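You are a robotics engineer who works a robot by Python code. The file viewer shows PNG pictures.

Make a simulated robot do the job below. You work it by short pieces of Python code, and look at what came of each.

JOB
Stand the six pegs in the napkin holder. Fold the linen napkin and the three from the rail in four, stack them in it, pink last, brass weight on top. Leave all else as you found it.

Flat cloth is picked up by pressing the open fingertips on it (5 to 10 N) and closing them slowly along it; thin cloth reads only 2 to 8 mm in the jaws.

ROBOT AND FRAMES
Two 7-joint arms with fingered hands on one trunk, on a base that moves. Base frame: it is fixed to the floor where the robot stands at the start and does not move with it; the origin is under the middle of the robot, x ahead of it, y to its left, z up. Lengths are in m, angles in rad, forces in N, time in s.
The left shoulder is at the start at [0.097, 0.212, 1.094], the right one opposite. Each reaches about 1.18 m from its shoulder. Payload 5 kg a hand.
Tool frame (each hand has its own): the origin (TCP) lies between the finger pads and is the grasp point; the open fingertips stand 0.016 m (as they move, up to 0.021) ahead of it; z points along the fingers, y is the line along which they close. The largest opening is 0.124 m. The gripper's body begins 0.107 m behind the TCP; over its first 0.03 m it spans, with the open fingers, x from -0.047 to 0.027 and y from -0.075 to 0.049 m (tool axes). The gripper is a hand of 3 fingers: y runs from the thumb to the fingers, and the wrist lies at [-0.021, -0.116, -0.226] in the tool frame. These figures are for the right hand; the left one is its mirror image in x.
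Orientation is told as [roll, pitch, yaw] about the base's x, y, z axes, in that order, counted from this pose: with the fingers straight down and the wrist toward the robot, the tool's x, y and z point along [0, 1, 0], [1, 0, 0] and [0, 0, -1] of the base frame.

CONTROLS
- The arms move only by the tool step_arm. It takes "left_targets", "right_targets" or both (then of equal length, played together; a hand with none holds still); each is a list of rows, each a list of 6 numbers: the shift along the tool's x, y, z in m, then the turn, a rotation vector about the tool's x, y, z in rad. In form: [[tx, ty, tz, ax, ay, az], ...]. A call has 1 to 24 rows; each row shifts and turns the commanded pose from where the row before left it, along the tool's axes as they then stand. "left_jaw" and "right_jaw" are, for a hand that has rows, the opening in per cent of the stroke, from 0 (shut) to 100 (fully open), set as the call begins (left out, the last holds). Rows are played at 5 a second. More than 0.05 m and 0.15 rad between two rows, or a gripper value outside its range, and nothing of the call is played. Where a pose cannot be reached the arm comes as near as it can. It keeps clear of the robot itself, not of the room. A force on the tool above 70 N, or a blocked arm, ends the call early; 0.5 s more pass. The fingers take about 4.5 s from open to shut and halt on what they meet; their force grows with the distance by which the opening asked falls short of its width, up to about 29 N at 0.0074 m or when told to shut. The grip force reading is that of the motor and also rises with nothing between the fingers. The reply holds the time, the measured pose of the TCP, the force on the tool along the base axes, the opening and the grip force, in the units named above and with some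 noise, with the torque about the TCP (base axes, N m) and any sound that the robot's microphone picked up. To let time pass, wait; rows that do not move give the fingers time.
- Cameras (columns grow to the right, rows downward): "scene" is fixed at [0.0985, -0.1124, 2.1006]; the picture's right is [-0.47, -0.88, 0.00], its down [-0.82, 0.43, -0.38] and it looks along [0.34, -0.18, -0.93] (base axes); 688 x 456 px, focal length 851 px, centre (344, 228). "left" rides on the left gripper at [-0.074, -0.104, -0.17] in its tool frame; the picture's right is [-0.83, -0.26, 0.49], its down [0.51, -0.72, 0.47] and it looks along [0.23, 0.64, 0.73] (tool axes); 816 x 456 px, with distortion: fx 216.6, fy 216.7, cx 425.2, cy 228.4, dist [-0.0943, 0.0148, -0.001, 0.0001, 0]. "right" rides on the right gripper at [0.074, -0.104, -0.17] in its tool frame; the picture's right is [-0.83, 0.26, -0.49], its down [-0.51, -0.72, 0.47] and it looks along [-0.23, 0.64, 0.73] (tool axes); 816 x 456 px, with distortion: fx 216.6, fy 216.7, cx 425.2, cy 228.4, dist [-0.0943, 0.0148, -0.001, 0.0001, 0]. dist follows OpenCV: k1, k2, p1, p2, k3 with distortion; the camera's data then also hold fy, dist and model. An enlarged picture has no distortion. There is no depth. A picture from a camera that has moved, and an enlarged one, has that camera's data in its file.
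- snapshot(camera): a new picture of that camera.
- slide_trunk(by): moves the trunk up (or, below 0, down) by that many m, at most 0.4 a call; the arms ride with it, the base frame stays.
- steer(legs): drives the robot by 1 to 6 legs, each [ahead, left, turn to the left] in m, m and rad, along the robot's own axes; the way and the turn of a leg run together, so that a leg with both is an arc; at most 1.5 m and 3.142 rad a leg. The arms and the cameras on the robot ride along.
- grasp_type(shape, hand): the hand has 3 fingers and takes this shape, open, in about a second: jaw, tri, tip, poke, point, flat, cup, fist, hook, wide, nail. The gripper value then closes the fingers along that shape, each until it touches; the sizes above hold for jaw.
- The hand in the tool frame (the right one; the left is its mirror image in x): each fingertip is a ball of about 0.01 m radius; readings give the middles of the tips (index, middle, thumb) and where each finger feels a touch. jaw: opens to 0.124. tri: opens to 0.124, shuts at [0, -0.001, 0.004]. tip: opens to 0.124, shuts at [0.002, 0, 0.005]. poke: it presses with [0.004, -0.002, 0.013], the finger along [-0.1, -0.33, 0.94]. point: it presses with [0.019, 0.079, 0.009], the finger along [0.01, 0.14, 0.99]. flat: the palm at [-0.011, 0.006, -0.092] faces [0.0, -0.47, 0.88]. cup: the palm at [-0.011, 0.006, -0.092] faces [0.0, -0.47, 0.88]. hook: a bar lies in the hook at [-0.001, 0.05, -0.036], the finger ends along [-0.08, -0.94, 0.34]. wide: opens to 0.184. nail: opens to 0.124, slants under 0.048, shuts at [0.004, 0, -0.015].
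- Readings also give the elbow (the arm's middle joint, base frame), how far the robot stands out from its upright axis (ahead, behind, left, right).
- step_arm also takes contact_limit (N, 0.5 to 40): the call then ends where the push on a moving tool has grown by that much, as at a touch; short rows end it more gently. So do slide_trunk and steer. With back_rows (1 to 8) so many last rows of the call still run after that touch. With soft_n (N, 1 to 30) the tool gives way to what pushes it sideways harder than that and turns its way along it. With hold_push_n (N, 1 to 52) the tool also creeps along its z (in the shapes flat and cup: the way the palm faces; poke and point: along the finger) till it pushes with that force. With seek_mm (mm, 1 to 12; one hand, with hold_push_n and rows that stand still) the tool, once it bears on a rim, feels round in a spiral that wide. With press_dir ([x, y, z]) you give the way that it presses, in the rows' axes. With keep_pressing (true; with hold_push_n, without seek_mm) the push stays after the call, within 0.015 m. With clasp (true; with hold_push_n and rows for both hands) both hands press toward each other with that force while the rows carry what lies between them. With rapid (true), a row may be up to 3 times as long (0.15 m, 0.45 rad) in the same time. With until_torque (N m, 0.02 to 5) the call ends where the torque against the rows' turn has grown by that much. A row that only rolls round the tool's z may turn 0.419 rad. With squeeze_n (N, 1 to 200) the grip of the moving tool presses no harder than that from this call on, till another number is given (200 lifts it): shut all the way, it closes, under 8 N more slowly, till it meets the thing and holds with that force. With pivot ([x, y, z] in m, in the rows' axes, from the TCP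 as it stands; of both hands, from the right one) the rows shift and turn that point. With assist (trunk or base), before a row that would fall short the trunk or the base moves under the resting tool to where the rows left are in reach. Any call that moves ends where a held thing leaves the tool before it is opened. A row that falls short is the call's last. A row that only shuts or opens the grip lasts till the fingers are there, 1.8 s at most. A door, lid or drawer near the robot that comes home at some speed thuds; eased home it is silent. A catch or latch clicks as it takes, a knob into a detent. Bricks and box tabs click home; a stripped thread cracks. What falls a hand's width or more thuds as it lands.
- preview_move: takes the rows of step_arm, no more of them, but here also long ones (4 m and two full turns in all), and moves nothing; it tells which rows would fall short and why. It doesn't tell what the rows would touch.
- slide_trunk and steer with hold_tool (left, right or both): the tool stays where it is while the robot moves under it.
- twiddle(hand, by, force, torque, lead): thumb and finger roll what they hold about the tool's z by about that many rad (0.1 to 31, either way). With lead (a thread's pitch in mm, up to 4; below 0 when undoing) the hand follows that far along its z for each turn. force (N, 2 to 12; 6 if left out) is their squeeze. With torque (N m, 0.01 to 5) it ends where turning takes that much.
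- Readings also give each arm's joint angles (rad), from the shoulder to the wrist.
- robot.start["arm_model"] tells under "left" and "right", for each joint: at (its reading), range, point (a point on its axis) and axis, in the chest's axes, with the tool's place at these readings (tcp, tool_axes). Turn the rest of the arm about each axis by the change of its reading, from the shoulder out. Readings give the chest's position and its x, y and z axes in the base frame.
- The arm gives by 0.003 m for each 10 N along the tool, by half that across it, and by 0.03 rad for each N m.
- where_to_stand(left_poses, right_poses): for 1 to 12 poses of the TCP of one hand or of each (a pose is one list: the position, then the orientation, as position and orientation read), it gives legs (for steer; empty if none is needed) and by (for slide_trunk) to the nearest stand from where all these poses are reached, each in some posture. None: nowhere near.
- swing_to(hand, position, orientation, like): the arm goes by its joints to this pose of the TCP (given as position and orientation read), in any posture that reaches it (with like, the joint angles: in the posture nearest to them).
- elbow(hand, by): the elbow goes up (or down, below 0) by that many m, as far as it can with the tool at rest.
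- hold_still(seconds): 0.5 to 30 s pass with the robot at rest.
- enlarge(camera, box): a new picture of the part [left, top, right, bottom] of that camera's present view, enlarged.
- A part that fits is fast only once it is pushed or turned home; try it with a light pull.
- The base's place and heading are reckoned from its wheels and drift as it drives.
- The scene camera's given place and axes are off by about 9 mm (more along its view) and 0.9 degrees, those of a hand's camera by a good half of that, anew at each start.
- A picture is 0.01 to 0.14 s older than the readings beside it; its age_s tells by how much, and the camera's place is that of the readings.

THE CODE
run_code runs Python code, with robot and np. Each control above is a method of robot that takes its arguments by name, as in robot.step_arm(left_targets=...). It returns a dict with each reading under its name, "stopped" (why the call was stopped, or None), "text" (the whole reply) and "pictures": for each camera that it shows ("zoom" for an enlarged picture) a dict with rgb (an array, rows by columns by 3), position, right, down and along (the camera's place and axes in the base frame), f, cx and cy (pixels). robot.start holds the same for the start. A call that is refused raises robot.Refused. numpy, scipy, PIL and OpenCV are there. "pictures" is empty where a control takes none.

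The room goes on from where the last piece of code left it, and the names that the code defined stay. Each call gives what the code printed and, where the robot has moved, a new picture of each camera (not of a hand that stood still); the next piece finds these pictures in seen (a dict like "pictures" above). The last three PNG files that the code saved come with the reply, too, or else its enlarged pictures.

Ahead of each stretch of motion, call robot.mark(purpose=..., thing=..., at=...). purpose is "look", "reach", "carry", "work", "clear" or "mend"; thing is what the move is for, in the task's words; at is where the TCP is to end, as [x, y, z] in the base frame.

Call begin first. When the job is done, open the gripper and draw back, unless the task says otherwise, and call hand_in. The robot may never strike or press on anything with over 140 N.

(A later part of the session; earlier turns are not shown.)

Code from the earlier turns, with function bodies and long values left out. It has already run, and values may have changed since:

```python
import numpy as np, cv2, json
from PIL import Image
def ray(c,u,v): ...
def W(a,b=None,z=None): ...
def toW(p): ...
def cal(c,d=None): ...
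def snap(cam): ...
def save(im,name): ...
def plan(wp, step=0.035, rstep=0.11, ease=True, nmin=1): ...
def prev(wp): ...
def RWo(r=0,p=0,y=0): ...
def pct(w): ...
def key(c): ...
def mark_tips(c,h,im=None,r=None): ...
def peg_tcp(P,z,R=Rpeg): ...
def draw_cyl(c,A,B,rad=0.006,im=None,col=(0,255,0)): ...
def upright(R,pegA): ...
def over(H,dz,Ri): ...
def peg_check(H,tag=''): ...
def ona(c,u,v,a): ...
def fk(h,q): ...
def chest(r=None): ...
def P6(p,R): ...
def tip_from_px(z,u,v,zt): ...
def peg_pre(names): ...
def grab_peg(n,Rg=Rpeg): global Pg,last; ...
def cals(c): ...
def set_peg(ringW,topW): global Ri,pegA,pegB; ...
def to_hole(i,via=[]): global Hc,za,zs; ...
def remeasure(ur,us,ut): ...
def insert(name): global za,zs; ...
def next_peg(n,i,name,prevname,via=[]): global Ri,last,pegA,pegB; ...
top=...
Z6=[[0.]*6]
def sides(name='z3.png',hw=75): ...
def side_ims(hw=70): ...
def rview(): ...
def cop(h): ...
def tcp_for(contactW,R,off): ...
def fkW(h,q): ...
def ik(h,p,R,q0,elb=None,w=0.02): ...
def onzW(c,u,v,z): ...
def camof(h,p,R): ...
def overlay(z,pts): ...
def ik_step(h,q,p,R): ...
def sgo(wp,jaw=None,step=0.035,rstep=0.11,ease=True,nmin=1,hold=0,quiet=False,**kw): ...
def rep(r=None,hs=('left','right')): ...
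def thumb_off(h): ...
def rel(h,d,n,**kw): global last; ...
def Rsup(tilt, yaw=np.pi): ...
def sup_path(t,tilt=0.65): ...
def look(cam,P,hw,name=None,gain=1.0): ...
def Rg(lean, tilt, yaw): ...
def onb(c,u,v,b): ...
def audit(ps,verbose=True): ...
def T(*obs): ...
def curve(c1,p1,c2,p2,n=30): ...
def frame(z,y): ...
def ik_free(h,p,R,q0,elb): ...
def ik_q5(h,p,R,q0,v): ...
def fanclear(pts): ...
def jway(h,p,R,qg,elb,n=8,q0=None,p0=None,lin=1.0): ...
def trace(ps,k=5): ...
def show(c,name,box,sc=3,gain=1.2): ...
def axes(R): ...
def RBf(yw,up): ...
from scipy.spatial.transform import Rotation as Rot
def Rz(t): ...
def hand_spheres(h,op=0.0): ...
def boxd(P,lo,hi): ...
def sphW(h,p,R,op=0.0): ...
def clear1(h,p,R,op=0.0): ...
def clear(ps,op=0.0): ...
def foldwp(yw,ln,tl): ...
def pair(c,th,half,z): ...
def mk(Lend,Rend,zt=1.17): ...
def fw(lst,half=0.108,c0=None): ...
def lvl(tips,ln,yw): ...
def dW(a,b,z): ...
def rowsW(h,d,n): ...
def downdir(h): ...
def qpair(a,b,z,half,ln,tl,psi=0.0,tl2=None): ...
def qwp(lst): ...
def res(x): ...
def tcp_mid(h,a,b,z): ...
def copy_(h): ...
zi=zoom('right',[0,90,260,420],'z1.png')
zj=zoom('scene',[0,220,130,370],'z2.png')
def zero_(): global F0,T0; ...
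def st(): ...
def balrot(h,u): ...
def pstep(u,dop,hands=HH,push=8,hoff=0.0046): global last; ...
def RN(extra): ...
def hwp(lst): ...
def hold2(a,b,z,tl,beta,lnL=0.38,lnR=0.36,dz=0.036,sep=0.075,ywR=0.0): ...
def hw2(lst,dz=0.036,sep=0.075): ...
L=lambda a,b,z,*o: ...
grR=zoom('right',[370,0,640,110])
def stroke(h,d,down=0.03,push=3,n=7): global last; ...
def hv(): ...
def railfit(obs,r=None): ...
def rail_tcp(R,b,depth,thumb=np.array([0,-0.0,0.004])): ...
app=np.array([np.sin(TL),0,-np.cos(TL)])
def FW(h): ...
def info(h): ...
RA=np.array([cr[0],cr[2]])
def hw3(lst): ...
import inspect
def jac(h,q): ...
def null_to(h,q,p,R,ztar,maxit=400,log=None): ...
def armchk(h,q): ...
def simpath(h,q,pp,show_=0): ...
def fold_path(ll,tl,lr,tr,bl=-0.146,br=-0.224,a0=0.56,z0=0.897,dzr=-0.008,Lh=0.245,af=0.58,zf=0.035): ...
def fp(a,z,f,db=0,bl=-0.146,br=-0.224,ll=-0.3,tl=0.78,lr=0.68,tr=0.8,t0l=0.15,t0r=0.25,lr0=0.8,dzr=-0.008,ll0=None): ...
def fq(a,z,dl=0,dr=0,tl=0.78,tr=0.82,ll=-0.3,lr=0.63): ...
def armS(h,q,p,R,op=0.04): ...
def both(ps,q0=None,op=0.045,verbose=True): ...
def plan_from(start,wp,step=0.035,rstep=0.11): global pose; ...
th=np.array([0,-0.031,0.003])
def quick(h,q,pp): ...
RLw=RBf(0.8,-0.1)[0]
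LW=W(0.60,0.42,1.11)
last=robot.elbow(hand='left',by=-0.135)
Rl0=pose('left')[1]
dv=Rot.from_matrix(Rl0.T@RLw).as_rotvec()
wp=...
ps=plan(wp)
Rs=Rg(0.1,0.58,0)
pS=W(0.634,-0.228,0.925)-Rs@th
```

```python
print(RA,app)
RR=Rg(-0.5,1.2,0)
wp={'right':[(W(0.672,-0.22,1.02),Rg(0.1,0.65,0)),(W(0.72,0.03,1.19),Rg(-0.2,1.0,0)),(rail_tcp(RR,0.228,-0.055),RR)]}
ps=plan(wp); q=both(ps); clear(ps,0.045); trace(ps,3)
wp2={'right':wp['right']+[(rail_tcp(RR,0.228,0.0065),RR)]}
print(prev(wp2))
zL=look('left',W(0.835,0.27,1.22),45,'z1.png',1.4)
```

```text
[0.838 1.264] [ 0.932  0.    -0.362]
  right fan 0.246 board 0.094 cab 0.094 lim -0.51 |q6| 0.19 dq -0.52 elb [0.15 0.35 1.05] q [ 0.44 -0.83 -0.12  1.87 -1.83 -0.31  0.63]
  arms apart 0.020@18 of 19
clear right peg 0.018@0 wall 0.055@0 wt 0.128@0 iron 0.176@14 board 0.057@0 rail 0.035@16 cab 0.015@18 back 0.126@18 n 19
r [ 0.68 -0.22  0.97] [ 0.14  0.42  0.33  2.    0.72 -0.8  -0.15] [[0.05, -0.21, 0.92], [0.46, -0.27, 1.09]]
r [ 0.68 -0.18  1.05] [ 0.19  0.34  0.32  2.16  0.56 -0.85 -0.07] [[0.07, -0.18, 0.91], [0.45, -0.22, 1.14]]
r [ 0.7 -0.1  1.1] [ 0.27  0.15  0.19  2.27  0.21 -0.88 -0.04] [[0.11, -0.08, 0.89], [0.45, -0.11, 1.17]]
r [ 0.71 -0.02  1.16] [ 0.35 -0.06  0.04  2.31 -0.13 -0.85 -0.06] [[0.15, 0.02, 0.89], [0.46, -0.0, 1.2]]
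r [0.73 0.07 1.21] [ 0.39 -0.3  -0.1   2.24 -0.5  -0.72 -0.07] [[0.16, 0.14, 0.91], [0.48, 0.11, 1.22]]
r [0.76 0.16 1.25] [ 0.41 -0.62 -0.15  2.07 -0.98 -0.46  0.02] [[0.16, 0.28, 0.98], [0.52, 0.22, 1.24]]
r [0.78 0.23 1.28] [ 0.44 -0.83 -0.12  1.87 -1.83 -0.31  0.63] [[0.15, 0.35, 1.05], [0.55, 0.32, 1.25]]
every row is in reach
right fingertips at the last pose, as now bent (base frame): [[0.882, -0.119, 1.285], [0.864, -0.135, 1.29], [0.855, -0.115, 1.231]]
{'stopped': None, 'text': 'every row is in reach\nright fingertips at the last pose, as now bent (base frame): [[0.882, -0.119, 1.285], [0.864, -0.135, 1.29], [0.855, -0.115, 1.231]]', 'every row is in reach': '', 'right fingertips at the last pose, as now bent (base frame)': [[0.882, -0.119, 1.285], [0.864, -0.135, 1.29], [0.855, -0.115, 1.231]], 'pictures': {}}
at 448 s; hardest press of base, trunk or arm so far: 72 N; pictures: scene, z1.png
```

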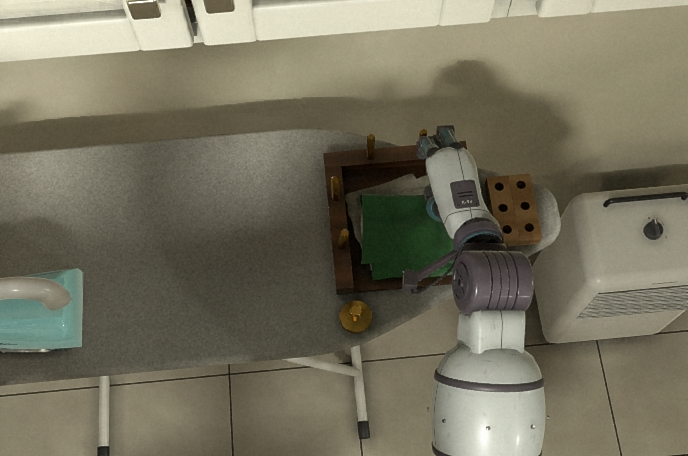

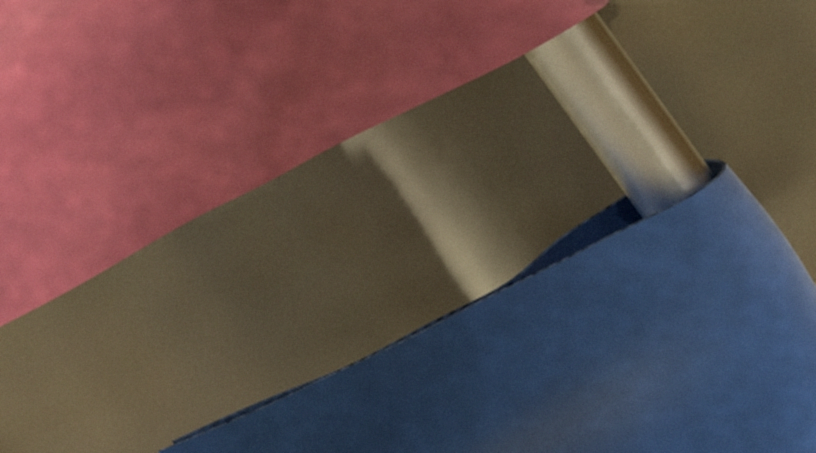

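```python
qr=np.array(last['right_joint angles'])
pre=rail_tcp(RR,0.228,-0.055)
for v1,v2 in [((0.1,0.55,0),(0.1,0.6,0)),((0.2,0.5,0),(0.2,0.6,0)),((0.0,0.5,0),(-0.5,0.6,0)),((0.2,0.7,0),(0.2,1.2,0)),((0.1,0.5,0),(0,0.7,0))]:
  for p2 in [(0.72,0.12,1.15),(0.74,0.18,1.18)]:
    w=[(W(0.672,-0.22,1.02),Rg(*v1)),(W(*p2),Rg(*v2)),(pre,RR),(rail_tcp(RR,0.228,0.0065),RR)]
    pp=plan({'right':w},0.04,0.1)['right']; q,lim,s6,dq,eb=quick('right',qr,pp)
    print(v1,v2,p2,'lim %.2f s6 %.2f dq %.2f'%(lim,s6,dq),eb[-1].round(2),q.round(2))
print(ona(zL,668,213,0.826) if True else '')
```

```text
(0.1, 0.55, 0) (0.1, 0.6, 0) (0.72, 0.12, 1.15) lim 0.20 s6 0.84 dq 0.15 [0.32 0.1  0.97] [ 0.76 -0.19 -0.53  1.72 -1.34 -0.99  0.75]
(0.1, 0.55, 0) (0.1, 0.6, 0) (0.74, 0.18, 1.18) lim 0.26 s6 0.84 dq 0.13 [0.33 0.08 0.98] [ 0.79 -0.13 -0.58  1.72 -1.29 -1.06  0.77]
(0.2, 0.5, 0) (0.2, 0.6, 0) (0.72, 0.12, 1.15) lim 0.22 s6 0.85 dq 0.15 [0.32 0.1  0.97] [ 0.77 -0.17 -0.55  1.72 -1.32 -1.01  0.75]
(0.2, 0.5, 0) (0.2, 0.6, 0) (0.74, 0.18, 1.18) lim 0.28 s6 0.85 dq 0.13 [0.34 0.07 0.98] [ 0.81 -0.11 -0.61  1.72 -1.28 -1.08  0.78]
(0.0, 0.5, 0) (-0.5, 0.6, 0) (0.72, 0.12, 1.15) lim 0.24 s6 0.86 dq 0.15 [0.34 0.07 0.98] [ 0.81 -0.11 -0.61  1.72 -1.27 -1.09  0.78]
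(0.0, 0.5, 0) (-0.5, 0.6, 0) (0.74, 0.18, 1.18) lim 0.25 s6 0.86 dq 0.14 [0.35 0.05 0.99] [ 0.84 -0.07 -0.66  1.72 -1.24 -1.14  0.8 ]
(0.2, 0.7, 0) (0.2, 1.2, 0) (0.72, 0.12, 1.15) lim -0.76 s6 0.02 dq 0.17 [0.18 0.42 1.17] [ 0.69 -1.12  0.41  1.72 -0.62  0.19 -0.78]
(0.2, 0.7, 0) (0.2, 1.2, 0) (0.74, 0.18, 1.18) lim -0.78 s6 0.01 dq 0.17 [0.18 0.42 1.18] [ 0.71 -1.13  0.44  1.72 -0.7   0.2  -0.71]
(0.1, 0.5, 0) (0, 0.7, 0) (0.72, 0.12, 1.15) lim 0.13 s6 0.85 dq 0.16 [0.3  0.13 0.97] [ 0.72 -0.25 -0.47  1.72 -1.39 -0.91  0.73]
(0.1, 0.5, 0) (0, 0.7, 0) (0.74, 0.18, 1.18) lim 0.21 s6 0.85 dq 0.14 [0.32 0.1  0.97] [ 0.76 -0.19 -0.53  1.72 -1.34 -0.99  0.75]
[0.826 0.247 1.264]
at 448 s; hardest press of base, trunk or arm so far: 72 N; pictures: none, as the robot has not moved
```

```python
pre=rail_tcp(RR,0.225,-0.055)
wp={'right':[(W(0.672,-0.22,1.02),Rg(0.05,0.55,0)),(W(0.715,0.14,1.14),Rg(-0.3,0.62,0)),(W(0.755,0.205,1.225),Rg(-0.46,0.95,0)),(pre,RR)]}
ps=plan(wp); q=both(ps); clear(ps,0.045)
robot.mark(purpose='reach',thing='blue napkin',at=rail_tcp(RR,0.225,0.0065).tolist())
sgo(wp,jaw={'right':pct(0.045)}); st(); print(np.round(last['right_joint angles'],2))
zR=look('right',W(0.835,0.23,1.255),70,'z1.png',1.5)
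zL=look('left',W(0.82,0.24,1.25),45,'z2.png',1.5)
```

```text
right fan 0.248 board 0.060 cab 0.094 lim 0.23 |q6| 0.83 dq -0.13 elb [0.3  0.1  0.96] q [ 0.71 -0.17 -0.59  1.88 -1.3  -1.06  0.63]
  arms apart 0.076@16 of 20
clear right peg 0.018@0 wall 0.055@0 wt 0.131@0 iron 0.163@13 board 0.058@0 rail 0.031@17 cab 0.015@19 back 0.126@19 n 20
audit right fan 0.248 cab 0.025 limit 0.23 elbow end [0.3  0.1  0.96] q [ 0.71 -0.17 -0.59  1.88 -1.3  -1.06  0.63]
r W [0.783 0.229 1.284] rpy [-0.513 -1.199  0.011] F [ 0.4  0.7 -0.6] Tb -0.12 open 0.0447 g 0.2 elb [ 0.4  -0.04  1.03] t 452.5
   r [0.783 0.229 1.284] [-0.1  0.4 -0.4] [-0.315 -0.14 ] open 0.0447 g 0.2 |   l [0.6   0.419 1.111] [-0.4 -0.3 -0.4] [-0.281 -0.234] open 0.0630 g 0.1 |None
[ 0.99  0.13 -0.92  1.88 -1.06 -1.48  0.81]
at 452 s; hardest press of base, trunk or arm so far: 72 N; pictures: scene, right, z1.png, z2.png
```

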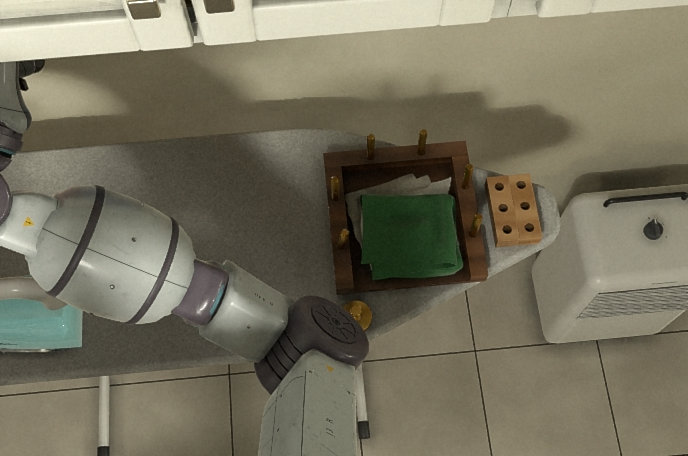

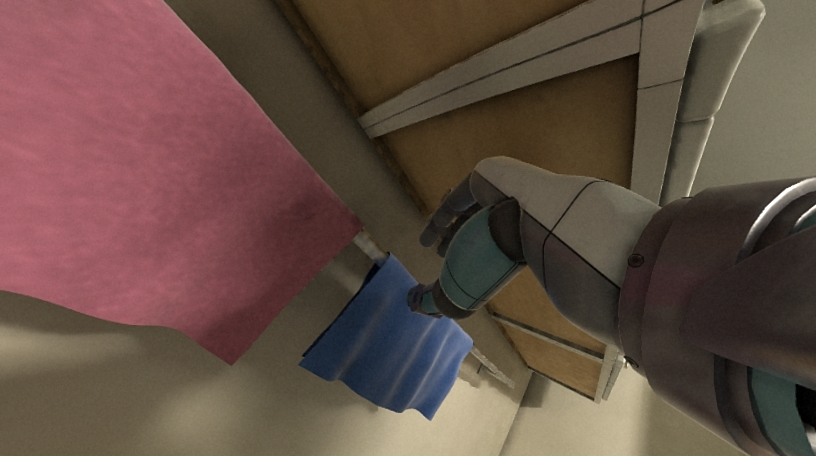

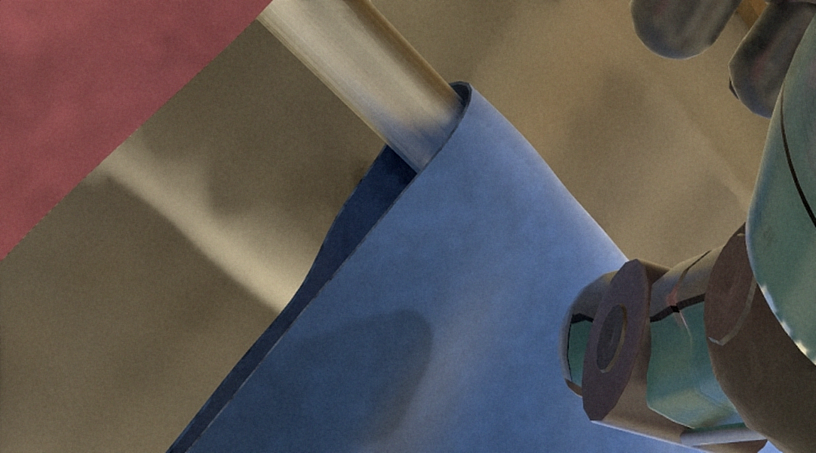

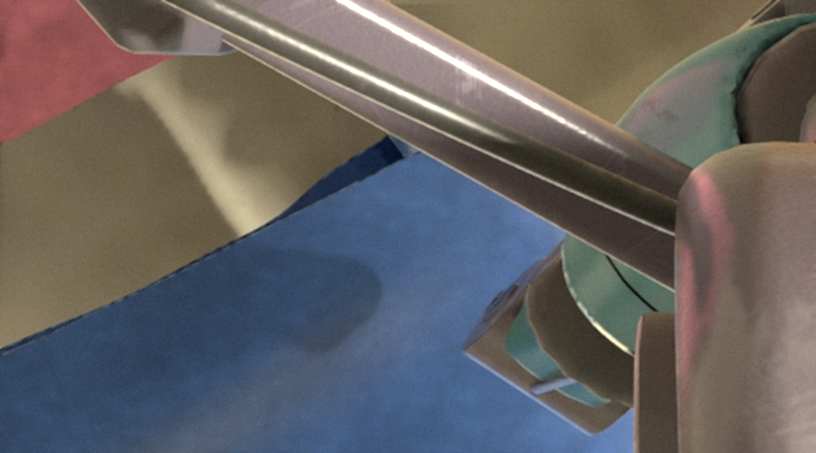

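```python
st()
C=cal(zR)
def near_rail(c,u,v,ra):
    o=toW(np.array(c['position'])); d=toW(np.array(c['position'])+ray(c,u,v))-o if np.ndim(ray(c,u,v))==1 else None
    t=((np.array(ra)-o[[0,2]])@d[[0,2]])/(d[[0,2]]@d[[0,2]]); p=o+t*d
    e=p[[0,2]]-np.array(ra); n=np.array([-d[2],d[0]])/np.linalg.norm(d[[0,2]])
    return p.round(4),round(float(e@n),4)
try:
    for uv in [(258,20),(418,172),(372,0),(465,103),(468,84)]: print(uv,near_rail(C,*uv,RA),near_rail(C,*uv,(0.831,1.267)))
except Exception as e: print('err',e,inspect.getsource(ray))
for uv in [(466,110),(445,138),(418,172),(330,278),(190,450)]: print(uv,ona(zR,*uv,0.824),ona(zR,*uv,0.830))
s=snap('right'); print('hem corner',ona(s,301,365,0.825),'pink edge',ona(s,358,232,0.826),'pink corner',ona(s,233,364,0.825))
```

```text
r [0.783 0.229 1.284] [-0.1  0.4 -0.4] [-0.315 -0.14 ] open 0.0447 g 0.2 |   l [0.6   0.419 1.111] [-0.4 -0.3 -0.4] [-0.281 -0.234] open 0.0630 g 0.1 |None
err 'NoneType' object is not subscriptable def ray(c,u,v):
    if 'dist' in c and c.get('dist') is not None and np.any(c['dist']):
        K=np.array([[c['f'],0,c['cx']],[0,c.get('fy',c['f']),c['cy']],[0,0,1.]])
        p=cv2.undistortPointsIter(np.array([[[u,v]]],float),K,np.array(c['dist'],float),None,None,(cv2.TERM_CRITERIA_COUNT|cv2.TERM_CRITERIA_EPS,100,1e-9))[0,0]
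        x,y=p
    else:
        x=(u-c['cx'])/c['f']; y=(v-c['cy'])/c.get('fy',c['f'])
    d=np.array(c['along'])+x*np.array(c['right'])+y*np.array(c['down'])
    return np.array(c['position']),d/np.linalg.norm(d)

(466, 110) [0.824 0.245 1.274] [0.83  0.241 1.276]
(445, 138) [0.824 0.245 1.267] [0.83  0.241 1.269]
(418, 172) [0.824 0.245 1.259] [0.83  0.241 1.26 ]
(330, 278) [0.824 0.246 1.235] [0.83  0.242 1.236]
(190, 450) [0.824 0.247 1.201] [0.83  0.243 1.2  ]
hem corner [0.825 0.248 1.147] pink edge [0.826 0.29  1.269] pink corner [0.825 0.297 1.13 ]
at 452 s; hardest press of base, trunk or arm so far: 72 N; pictures: none, as the robot has not moved
```

```python
def near_rail(c,u,v,ra):
    o_,d_=ray(c,u,v); o=toW(o_); d=toW(o_+d_)-o
    t=((np.array(ra)-o[[0,2]])@d[[0,2]])/(d[[0,2]]@d[[0,2]]); p=o+t*d
    e=p[[0,2]]-np.array(ra); n=np.array([-d[2],d[0]])/np.linalg.norm(d[[0,2]])
    return p.round(4),round(float(e@n),4)
for uv in [(258,20),(418,172),(372,0),(465,103),(468,84)]: print(uv,near_rail(C,*uv,RA),near_rail(C,*uv,(0.831,1.267)))
print(toW(np.array(C['position'])))
# the same for the green grasp pictures, if kept
for nm in ['grR','railR','za_','zi','zj']:
    c=globals()[nm]; print(nm,c.get('cam'),toW(np.array(c['position'])),c['rgb'].shape)
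Image.fromarray(np.clip(grR['rgb']*1.4,0,255).astype(np.uint8)).save('z1.png')
Image.fromarray(np.clip(zi['rgb']*1.4,0,255).astype(np.uint8)).save('z2.png')
Image.fromarray(np.clip(zj['rgb']*1.4,0,255).astype(np.uint8)).save('z3.png')
```

```text
(258, 20) (array([0.839, 0.282, 1.262]), -0.0016) (array([0.832, 0.285, 1.261]), -0.0062)
(418, 172) (array([0.839, 0.235, 1.262]), -0.0016) (array([0.832, 0.239, 1.261]), -0.0063)
(372, 0) (array([0.834, 0.27 , 1.278]), 0.0154) (array([0.828, 0.273, 1.277]), 0.0102)
(465, 103) (array([0.835, 0.239, 1.278]), 0.0146) (array([0.829, 0.243, 1.276]), 0.0094)
(468, 84) (array([0.834, 0.242, 1.281]), 0.0176) (array([0.828, 0.246, 1.279]), 0.0124)
[0.634 0.374 1.223]
grR right [ 0.412 -0.175  1.164] (453, 816, 3)
railR right [0.587 0.012 1.343] (453, 816, 3)
za_ left [0.43  0.208 1.251] (453, 816, 3)
zi right [0.507 0.12  1.073] (453, 816, 3)
zj scene [ 0.135 -0.065  2.101] (456, 688, 3)
at 452 s; hardest press of base, trunk or arm so far: 72 N; pictures: z1.png, z2.png, z3.png
```

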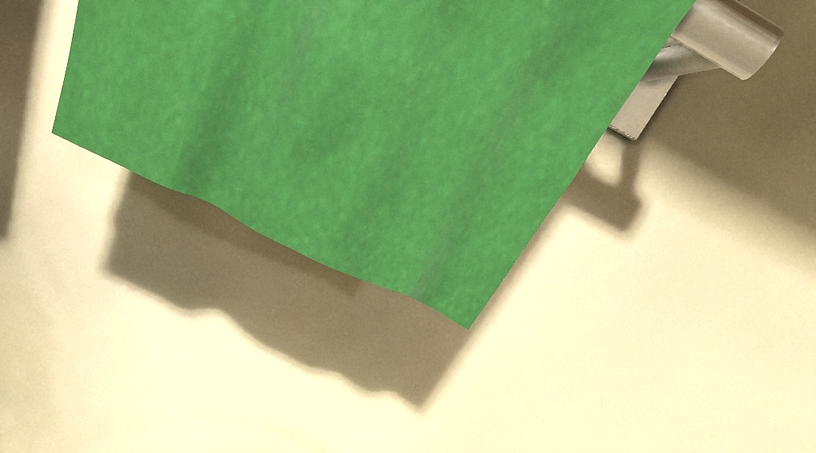

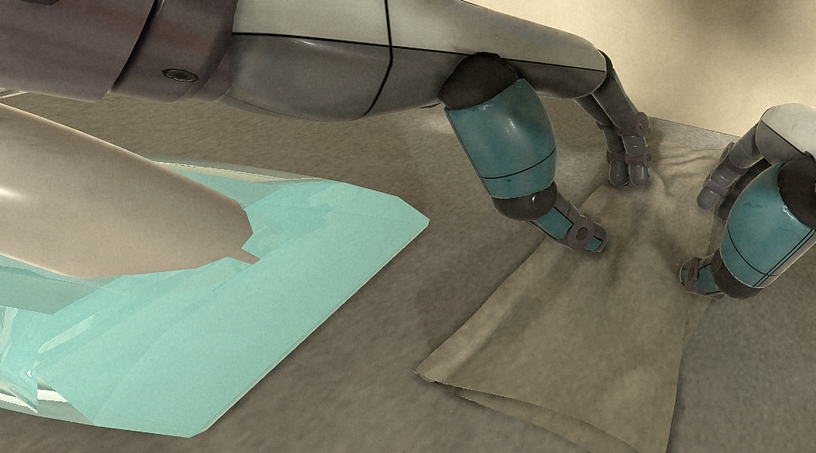

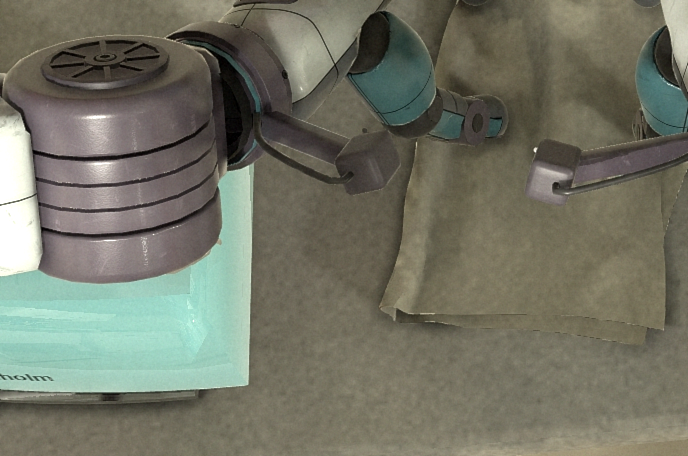

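```python
pg=rail_tcp(RR,0.220,0.0065)+np.array([0,0,0.002])
robot.mark(purpose='reach',thing='blue napkin',at=pg.tolist())
sgo({'right':[(rail_tcp(RR,0.220,-0.025)+np.array([0,0,0.002]),RR),(pg,RR)]},step=0.01,contact_limit=8); st()
if not last['stopped']:
    last=robot.step_arm(right_targets=Z6*10,right_jaw=0,squeeze_n=7); st()
    print(last['right_fingertips'],[ (k,v) for k,v in last.items() if 'touch' in k])
zR=look('right',W(0.835,0.225,1.262),70,'z1.png',1.5)
zL=look('left',W(0.83,0.23,1.25),45,'z2.png',1.5)
```

```text
audit right fan 0.485 cab 0.027 limit 0.53 elbow end [ 0.41 -0.04  1.04] q [ 1.02  0.13 -0.9   1.73 -1.04 -1.39  0.91]
r W [0.841 0.221 1.264] rpy [-0.515 -1.199  0.012] F [ 0.7  0.4 -0.4] Tb -0.09 open 0.0447 g 0.1 elb [ 0.41 -0.04  1.04] t 455.4
   r [0.841 0.221 1.264] [ 0.2  0.1 -0.2] [-0.475 -0.365] open 0.0447 g 0.1 |   l [0.6   0.419 1.111] [-0.5 -0.2  0.1] [0.16  1.155] open 0.0630 g 0.0 |None
   r [0.842 0.222 1.264] [ 2.6  0.9 -0.1] [-0.276 -0.27 ] open 0.0000 g 7.3 |   l [0.6   0.419 1.111] [-0.2 -0.2  0.2] [0.038 0.625] open 0.0630 g 0.0 |None
[[0.0089, 0.0081, 0.0062], [-0.016, 0.013, 0.0058], [-0.0007, -0.0153, 0.0061]] [('right_touch', [None, [-0.0181, 0.0044, 0.0009], None])]
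at 460 s; hardest press of base, trunk or arm so far: 72 N; pictures: scene, right, z1.png, z2.png
```

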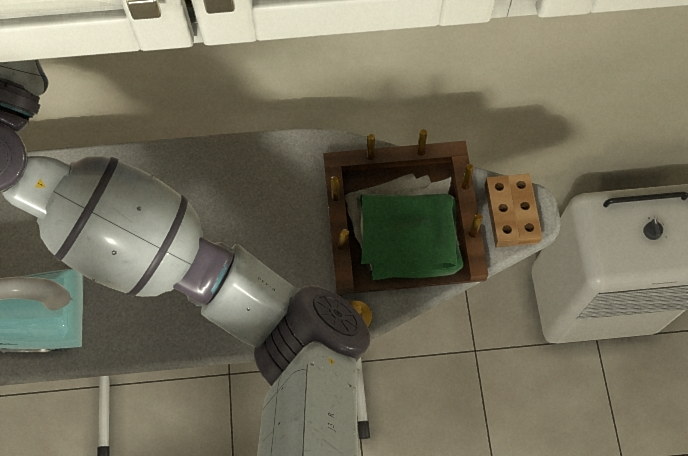

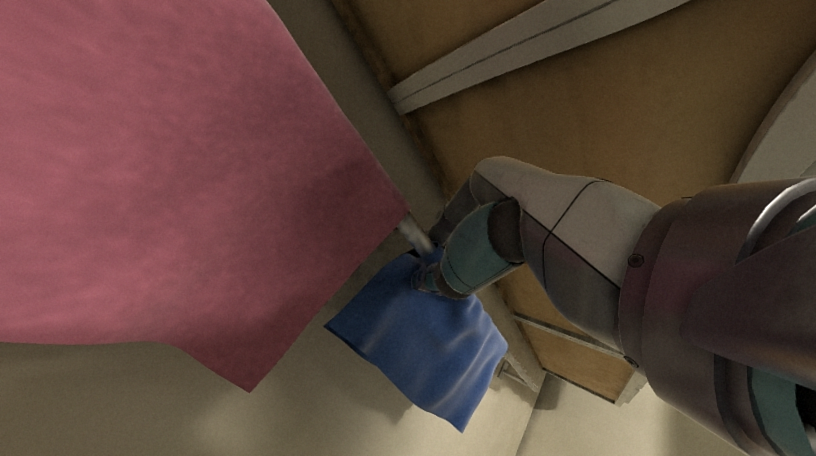

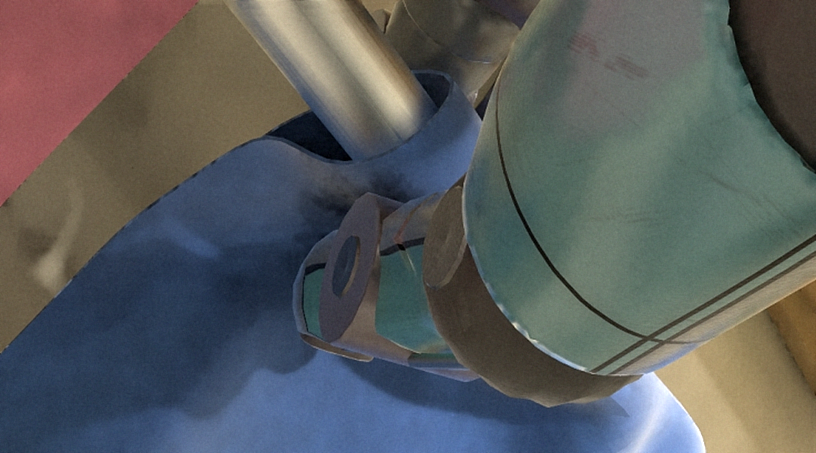

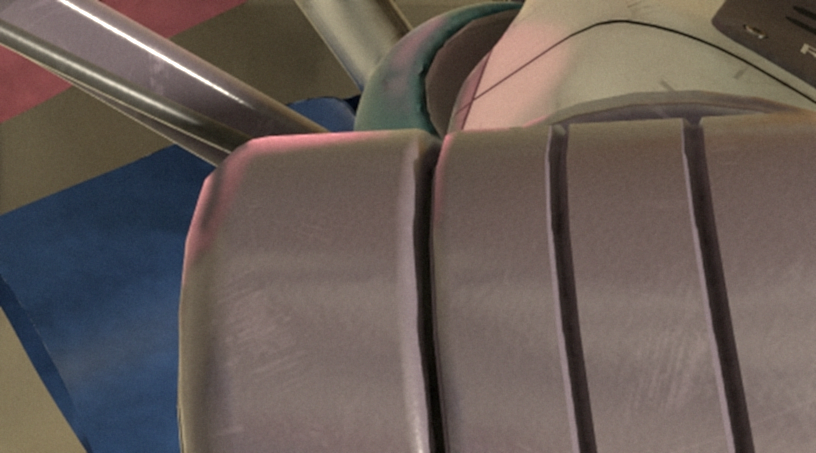

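```python
robot.mark(purpose='work',thing='blue napkin',at=(pg-dW(*(app*0.036))).tolist())
last=robot.step_arm(right_targets=rowsW('right',-app*0.014,8),contact_limit=25); st(); print(last['right_fingertips'],last['right_touch'])
if not last['stopped']:
    last=robot.step_arm(right_targets=rowsW('right',-app*0.022,16),contact_limit=25); st(); print(last['right_fingertips'],last['right_touch'])
zR=look('right',W(0.82,0.225,1.265),70,'z1.png',1.5)
```

```text
r [0.836 0.221 1.266] [15.2  0.1 -2.2] [ 0.109 -0.002] open 0.0000 g 6.7 |   l [0.602 0.419 1.11 ] [-0.3 -0.3  0.1] [0.086 1.276] open 0.0630 g 0.2 |None
[[0.0088, 0.0109, 0.0069], [-0.0159, 0.0148, 0.007], [0.003, -0.0161, 0.0063]] [None, [-0.0172, 0.0063, 0.0047], [0.0009, -0.0093, -0.0045]]
   r [0.808 0.222 1.277] [ 0.4 -0.1  0.5] [0.236 0.131] open 0.0000 g 7.3 |   l [0.6   0.419 1.111] [-0.1 -0.4  0. ] [inf inf] open 0.0630 g 0.1 |None
Traceback (most recent call last):
  File "code191", line 4, in <module>
    last=robot.step_arm(right_targets=rowsW('right',-app*0.022,16),contact_limit=25); st(); print(last['right_fingertips'],last['right_touch'])
                                                                                                                           ~~~~^^^^^^^^^^^^^^^
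KeyError: 'right_touch'
at 466 s; hardest press of base, trunk or arm so far: 72 N; pictures: scene, right
```

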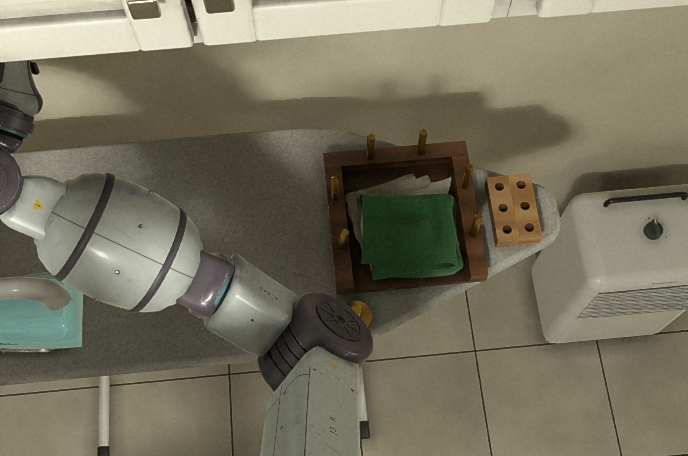

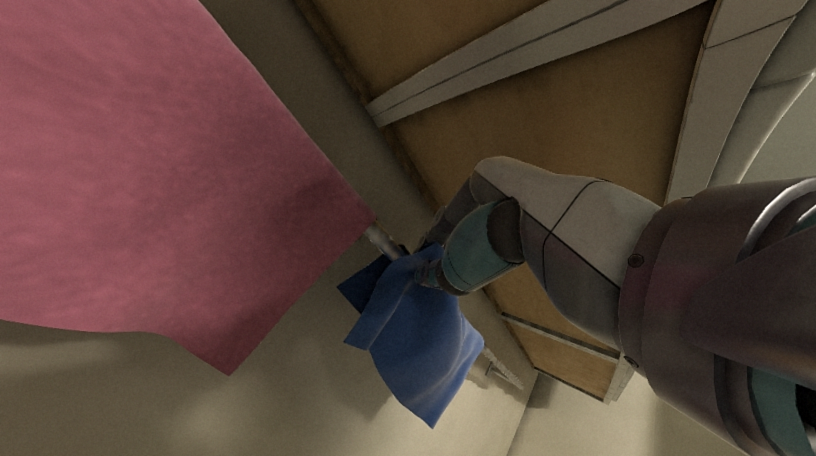

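```python
last=robot.step_arm(right_targets=Z6*3,right_jaw=0,squeeze_n=200); st(); print(last['right_fingertips'],last.get('right_touch'))
zR=look('right',W(0.815,0.225,1.255),70,'z1.png',1.5)
```

```text
r [0.807 0.222 1.278] [-1.   0.5  1.4] [0.053 0.065] open 0.0000 g 22.6 |   l [0.6   0.419 1.111] [-0.5 -0.2  0.5] [-0.073  0.273] open 0.0630 g 0.0 |None
[[0.0095, 0.0059, 0.0061], [-0.0157, 0.0103, 0.0053], [-0.005, -0.005, 0.0028]] None
at 468 s; hardest press of base, trunk or arm so far: 72 N; pictures: scene, z1.png
```

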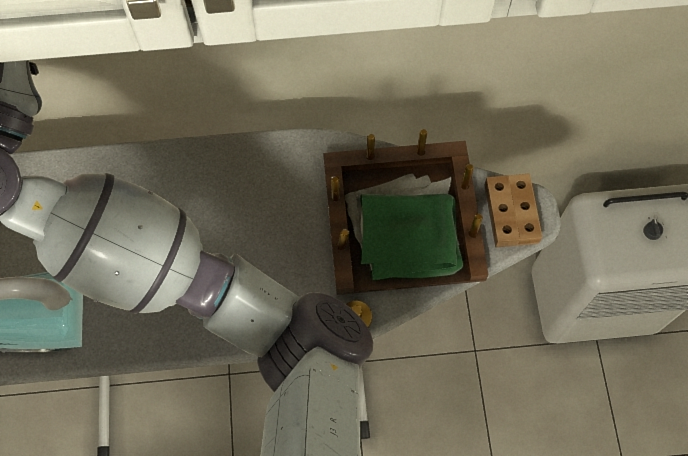

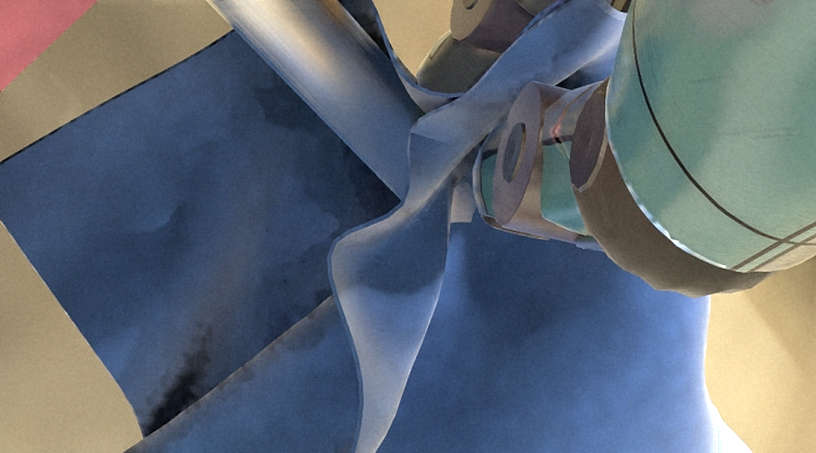

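```python
zR=look('right',W(0.80,0.228,1.275),50,'z1.png',1.5)
wp={'right':[(W(0.74,0.222,1.265),Rg(-0.48,1.17,0)),(W(0.68,0.222,1.248),Rg(-0.42,1.05,0)),(W(0.64,0.215,1.225),Rg(-0.3,0.85,0))]}
ps=plan(wp,0.015); q=both(ps,op=0.065); clear(ps)
```

```text
right fan 0.454 board 0.031 cab 0.098 lim 0.21 |q6| 1.45 dq -0.07 elb [ 0.33 -0.05  0.97] q [ 0.8   0.15 -0.87  2.3  -0.77 -1.69  0.54]
  arms apart 0.071@6 of 13
clear right peg 0.381@12 wall 0.415@12 wt 0.445@12 iron 0.172@4 board 0.306@4 rail 0.013@0 cab 0.024@0 back 0.118@0 n 13
at 472 s; hardest press of base, trunk or arm so far: 72 N; pictures: z1.png
```

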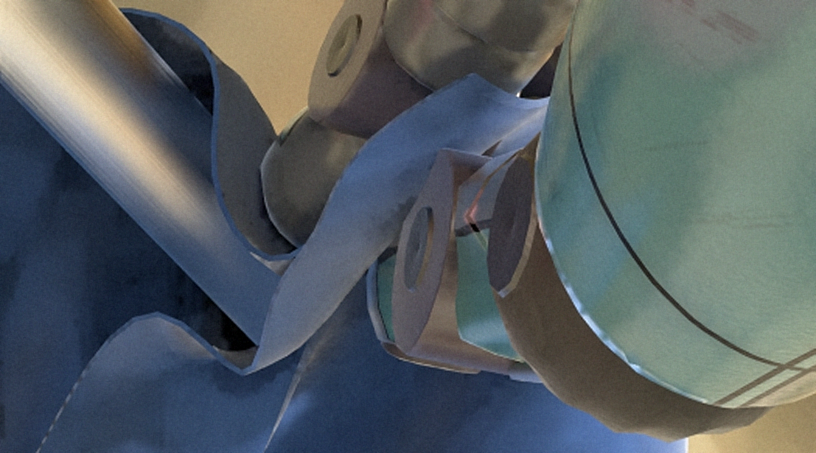

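```python
robot.mark(purpose='carry',thing='blue napkin',at=W(0.64,0.215,1.225).tolist())
sgo(wp,step=0.015,contact_limit=None) if False else sgo(wp,step=0.015); st()
for c,n in [('left','z1.png'),('right','z2.png')]:
    s=snap(c); save(np.clip(cv2.resize(s['rgb'],None,fx=1.5,fy=1.5,interpolation=cv2.INTER_CUBIC)*1.3,0,255).astype(np.uint8),n)
```

```text
audit right fan 0.454 cab 0.034 limit 0.21 elbow end [ 0.33 -0.05  0.97] q [ 0.8   0.15 -0.87  2.3  -0.77 -1.69  0.54]
r W [0.64  0.214 1.224] rpy [-0.3   -0.85   0.005] F [ 0.1  0.4 -0.5] Tb -0.05 open 0.0 g 25.6 elb [ 0.33 -0.05  0.97] t 475.4
   r [0.64  0.214 1.224] [-0.4  0.  -0.3] [-0.218 -0.151] open 0.0000 g 25.6 |   l [0.6   0.419 1.111] [-0.4 -0.1  0.1] [0.11  1.221] open 0.0630 g 0.1 |None
at 476 s; hardest press of base, trunk or arm so far: 72 N; pictures: scene, right, z1.png, z2.png
```

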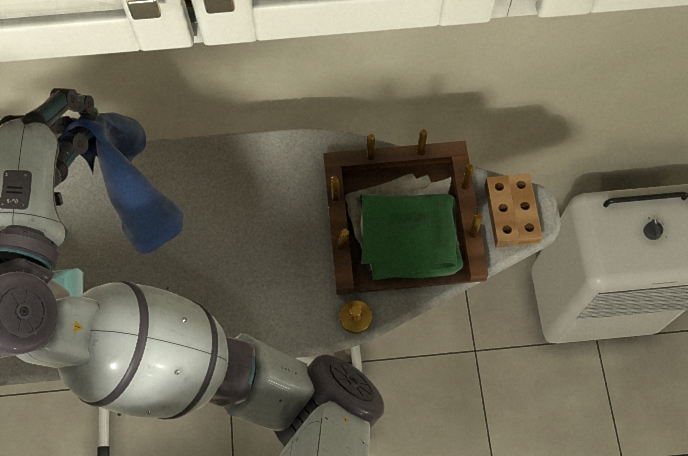

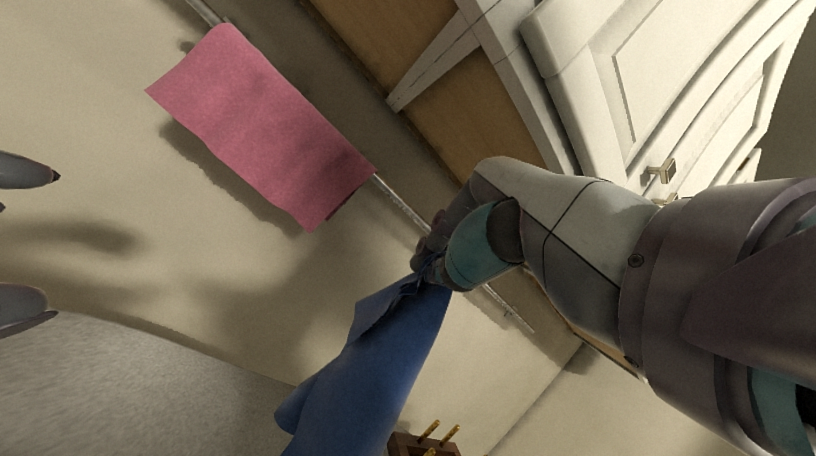

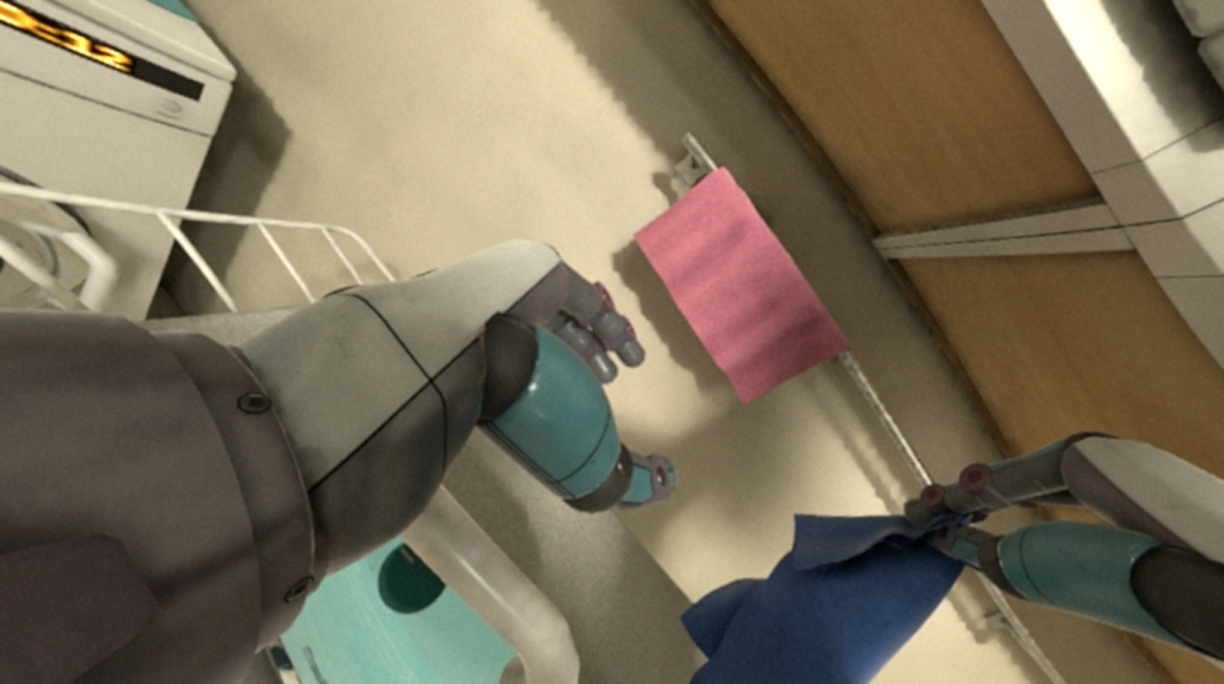

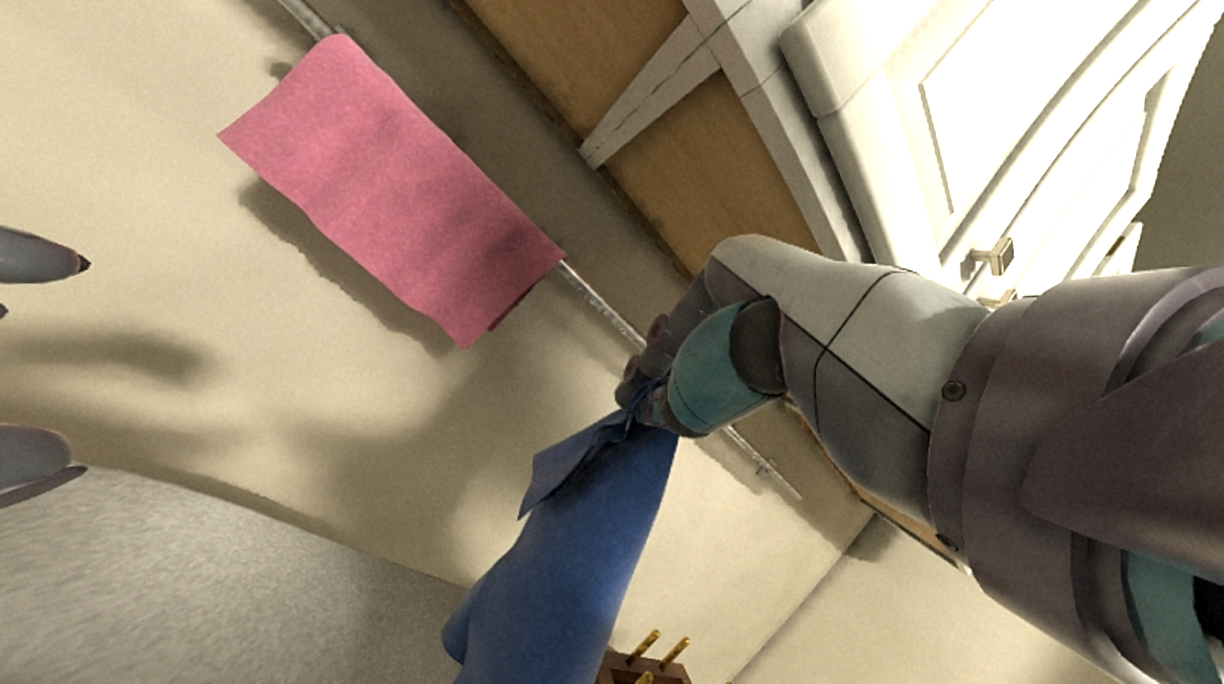

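```python
RG,zfG=RBf(0.45,0.05)
wp={'right':[(W(0.645,0.12,1.205),Rg(-0.17,0.62,0)),(W(0.655,0.04,1.20),Rg(-0.05,0.45,0))],'left':[(W(0.60,0.33,1.118),RBf(0.62,-0.02)[0]),(W(0.60,0.20,1.125),RG)]}
ps=plan(wp,0.022); q=both(ps,op=0.065); clear(ps,0.065)
robot.mark(purpose='carry',thing='blue napkin',at=W(0.655,0.04,1.2).tolist())
sgo(wp,step=0.022,hold=3); st(); print(np.round(last['left_joint angles'],2),np.round(last['right_joint angles'],2))
zl=look('left',W(0.645,0.06,1.12),70,'z1.png',1.7)
zr=look('right',W(0.645,0.06,1.12),100,'z2.png',1.7)
zs=look('scene',W(0.645,0.05,1.12),80,'z3.png',1.7)
```

```text
right fan 0.342 board 0.039 cab 0.094 lim 0.10 |q6| 1.69 dq -0.10 elb [ 0.3  -0.15  0.98] q [ 0.73  0.34 -0.27  2.39  0.08 -1.76  0.4 ]
  left fan 0.882 board 0.116 cab 0.305 lim 0.11 |q6| 0.52 dq -0.04 elb [0.11 0.65 0.94] q [ 0.3   0.55 -0.57  2.29 -0.28 -0.52  2.34]
  arms apart 0.096@0 of 12
clear right peg 0.239@11 wall 0.287@11 wt 0.317@11 iron 0.196@0 board 0.290@5 rail 0.127@11 cab 0.023@11 back 0.234@11 n 12
clear left peg 0.301@11 wall 0.327@11 wt 0.347@11 iron 0.047@11 board 0.162@11 rail 0.218@11 cab 0.247@11 back 0.289@11 n 12
hands apart 0.096@0
audit right fan 0.342 cab 0.050 limit 0.10 elbow end [ 0.3  -0.15  0.98] q [ 0.73  0.34 -0.27  2.39  0.08 -1.76  0.4 ]
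audit left fan 0.882 cab 0.240 limit 0.11 elbow end [0.11 0.65 0.94] q [ 0.3   0.55 -0.57  2.29 -0.28 -0.52  2.34]
r W [0.655 0.04  1.201] rpy [-0.052 -0.454 -0.   ] F [ 0.1  0.3 -0.6] Tb -0.05 open 0.0 g 28.9 elb [ 0.3  -0.15  0.98] t 479.9
l W [0.6   0.2   1.125] rpy [-1.62   0.003  0.448] F [-0.   0.1  0.2] Tb -0.01 open 0.063 g 0.0 elb [0.11 0.65 0.94] t 479.9
   r [0.654 0.04  1.201] [-0.4 -0.1 -0.4] [-0.162 -0.118] open 0.0000 g 28.9 |   l [0.6   0.2   1.125] [-0.1 -0.2  0.3] [-0.033  0.537] open 0.0630 g 0.0 |None
[ 0.3   0.55 -0.57  2.29 -0.27 -0.52  2.34] [ 0.73  0.33 -0.27  2.4   0.07 -1.76  0.39]
at 482 s; hardest press of base, trunk or arm so far: 72 N; pictures: scene, right, left, z1.png, z2.png, z3.png
```

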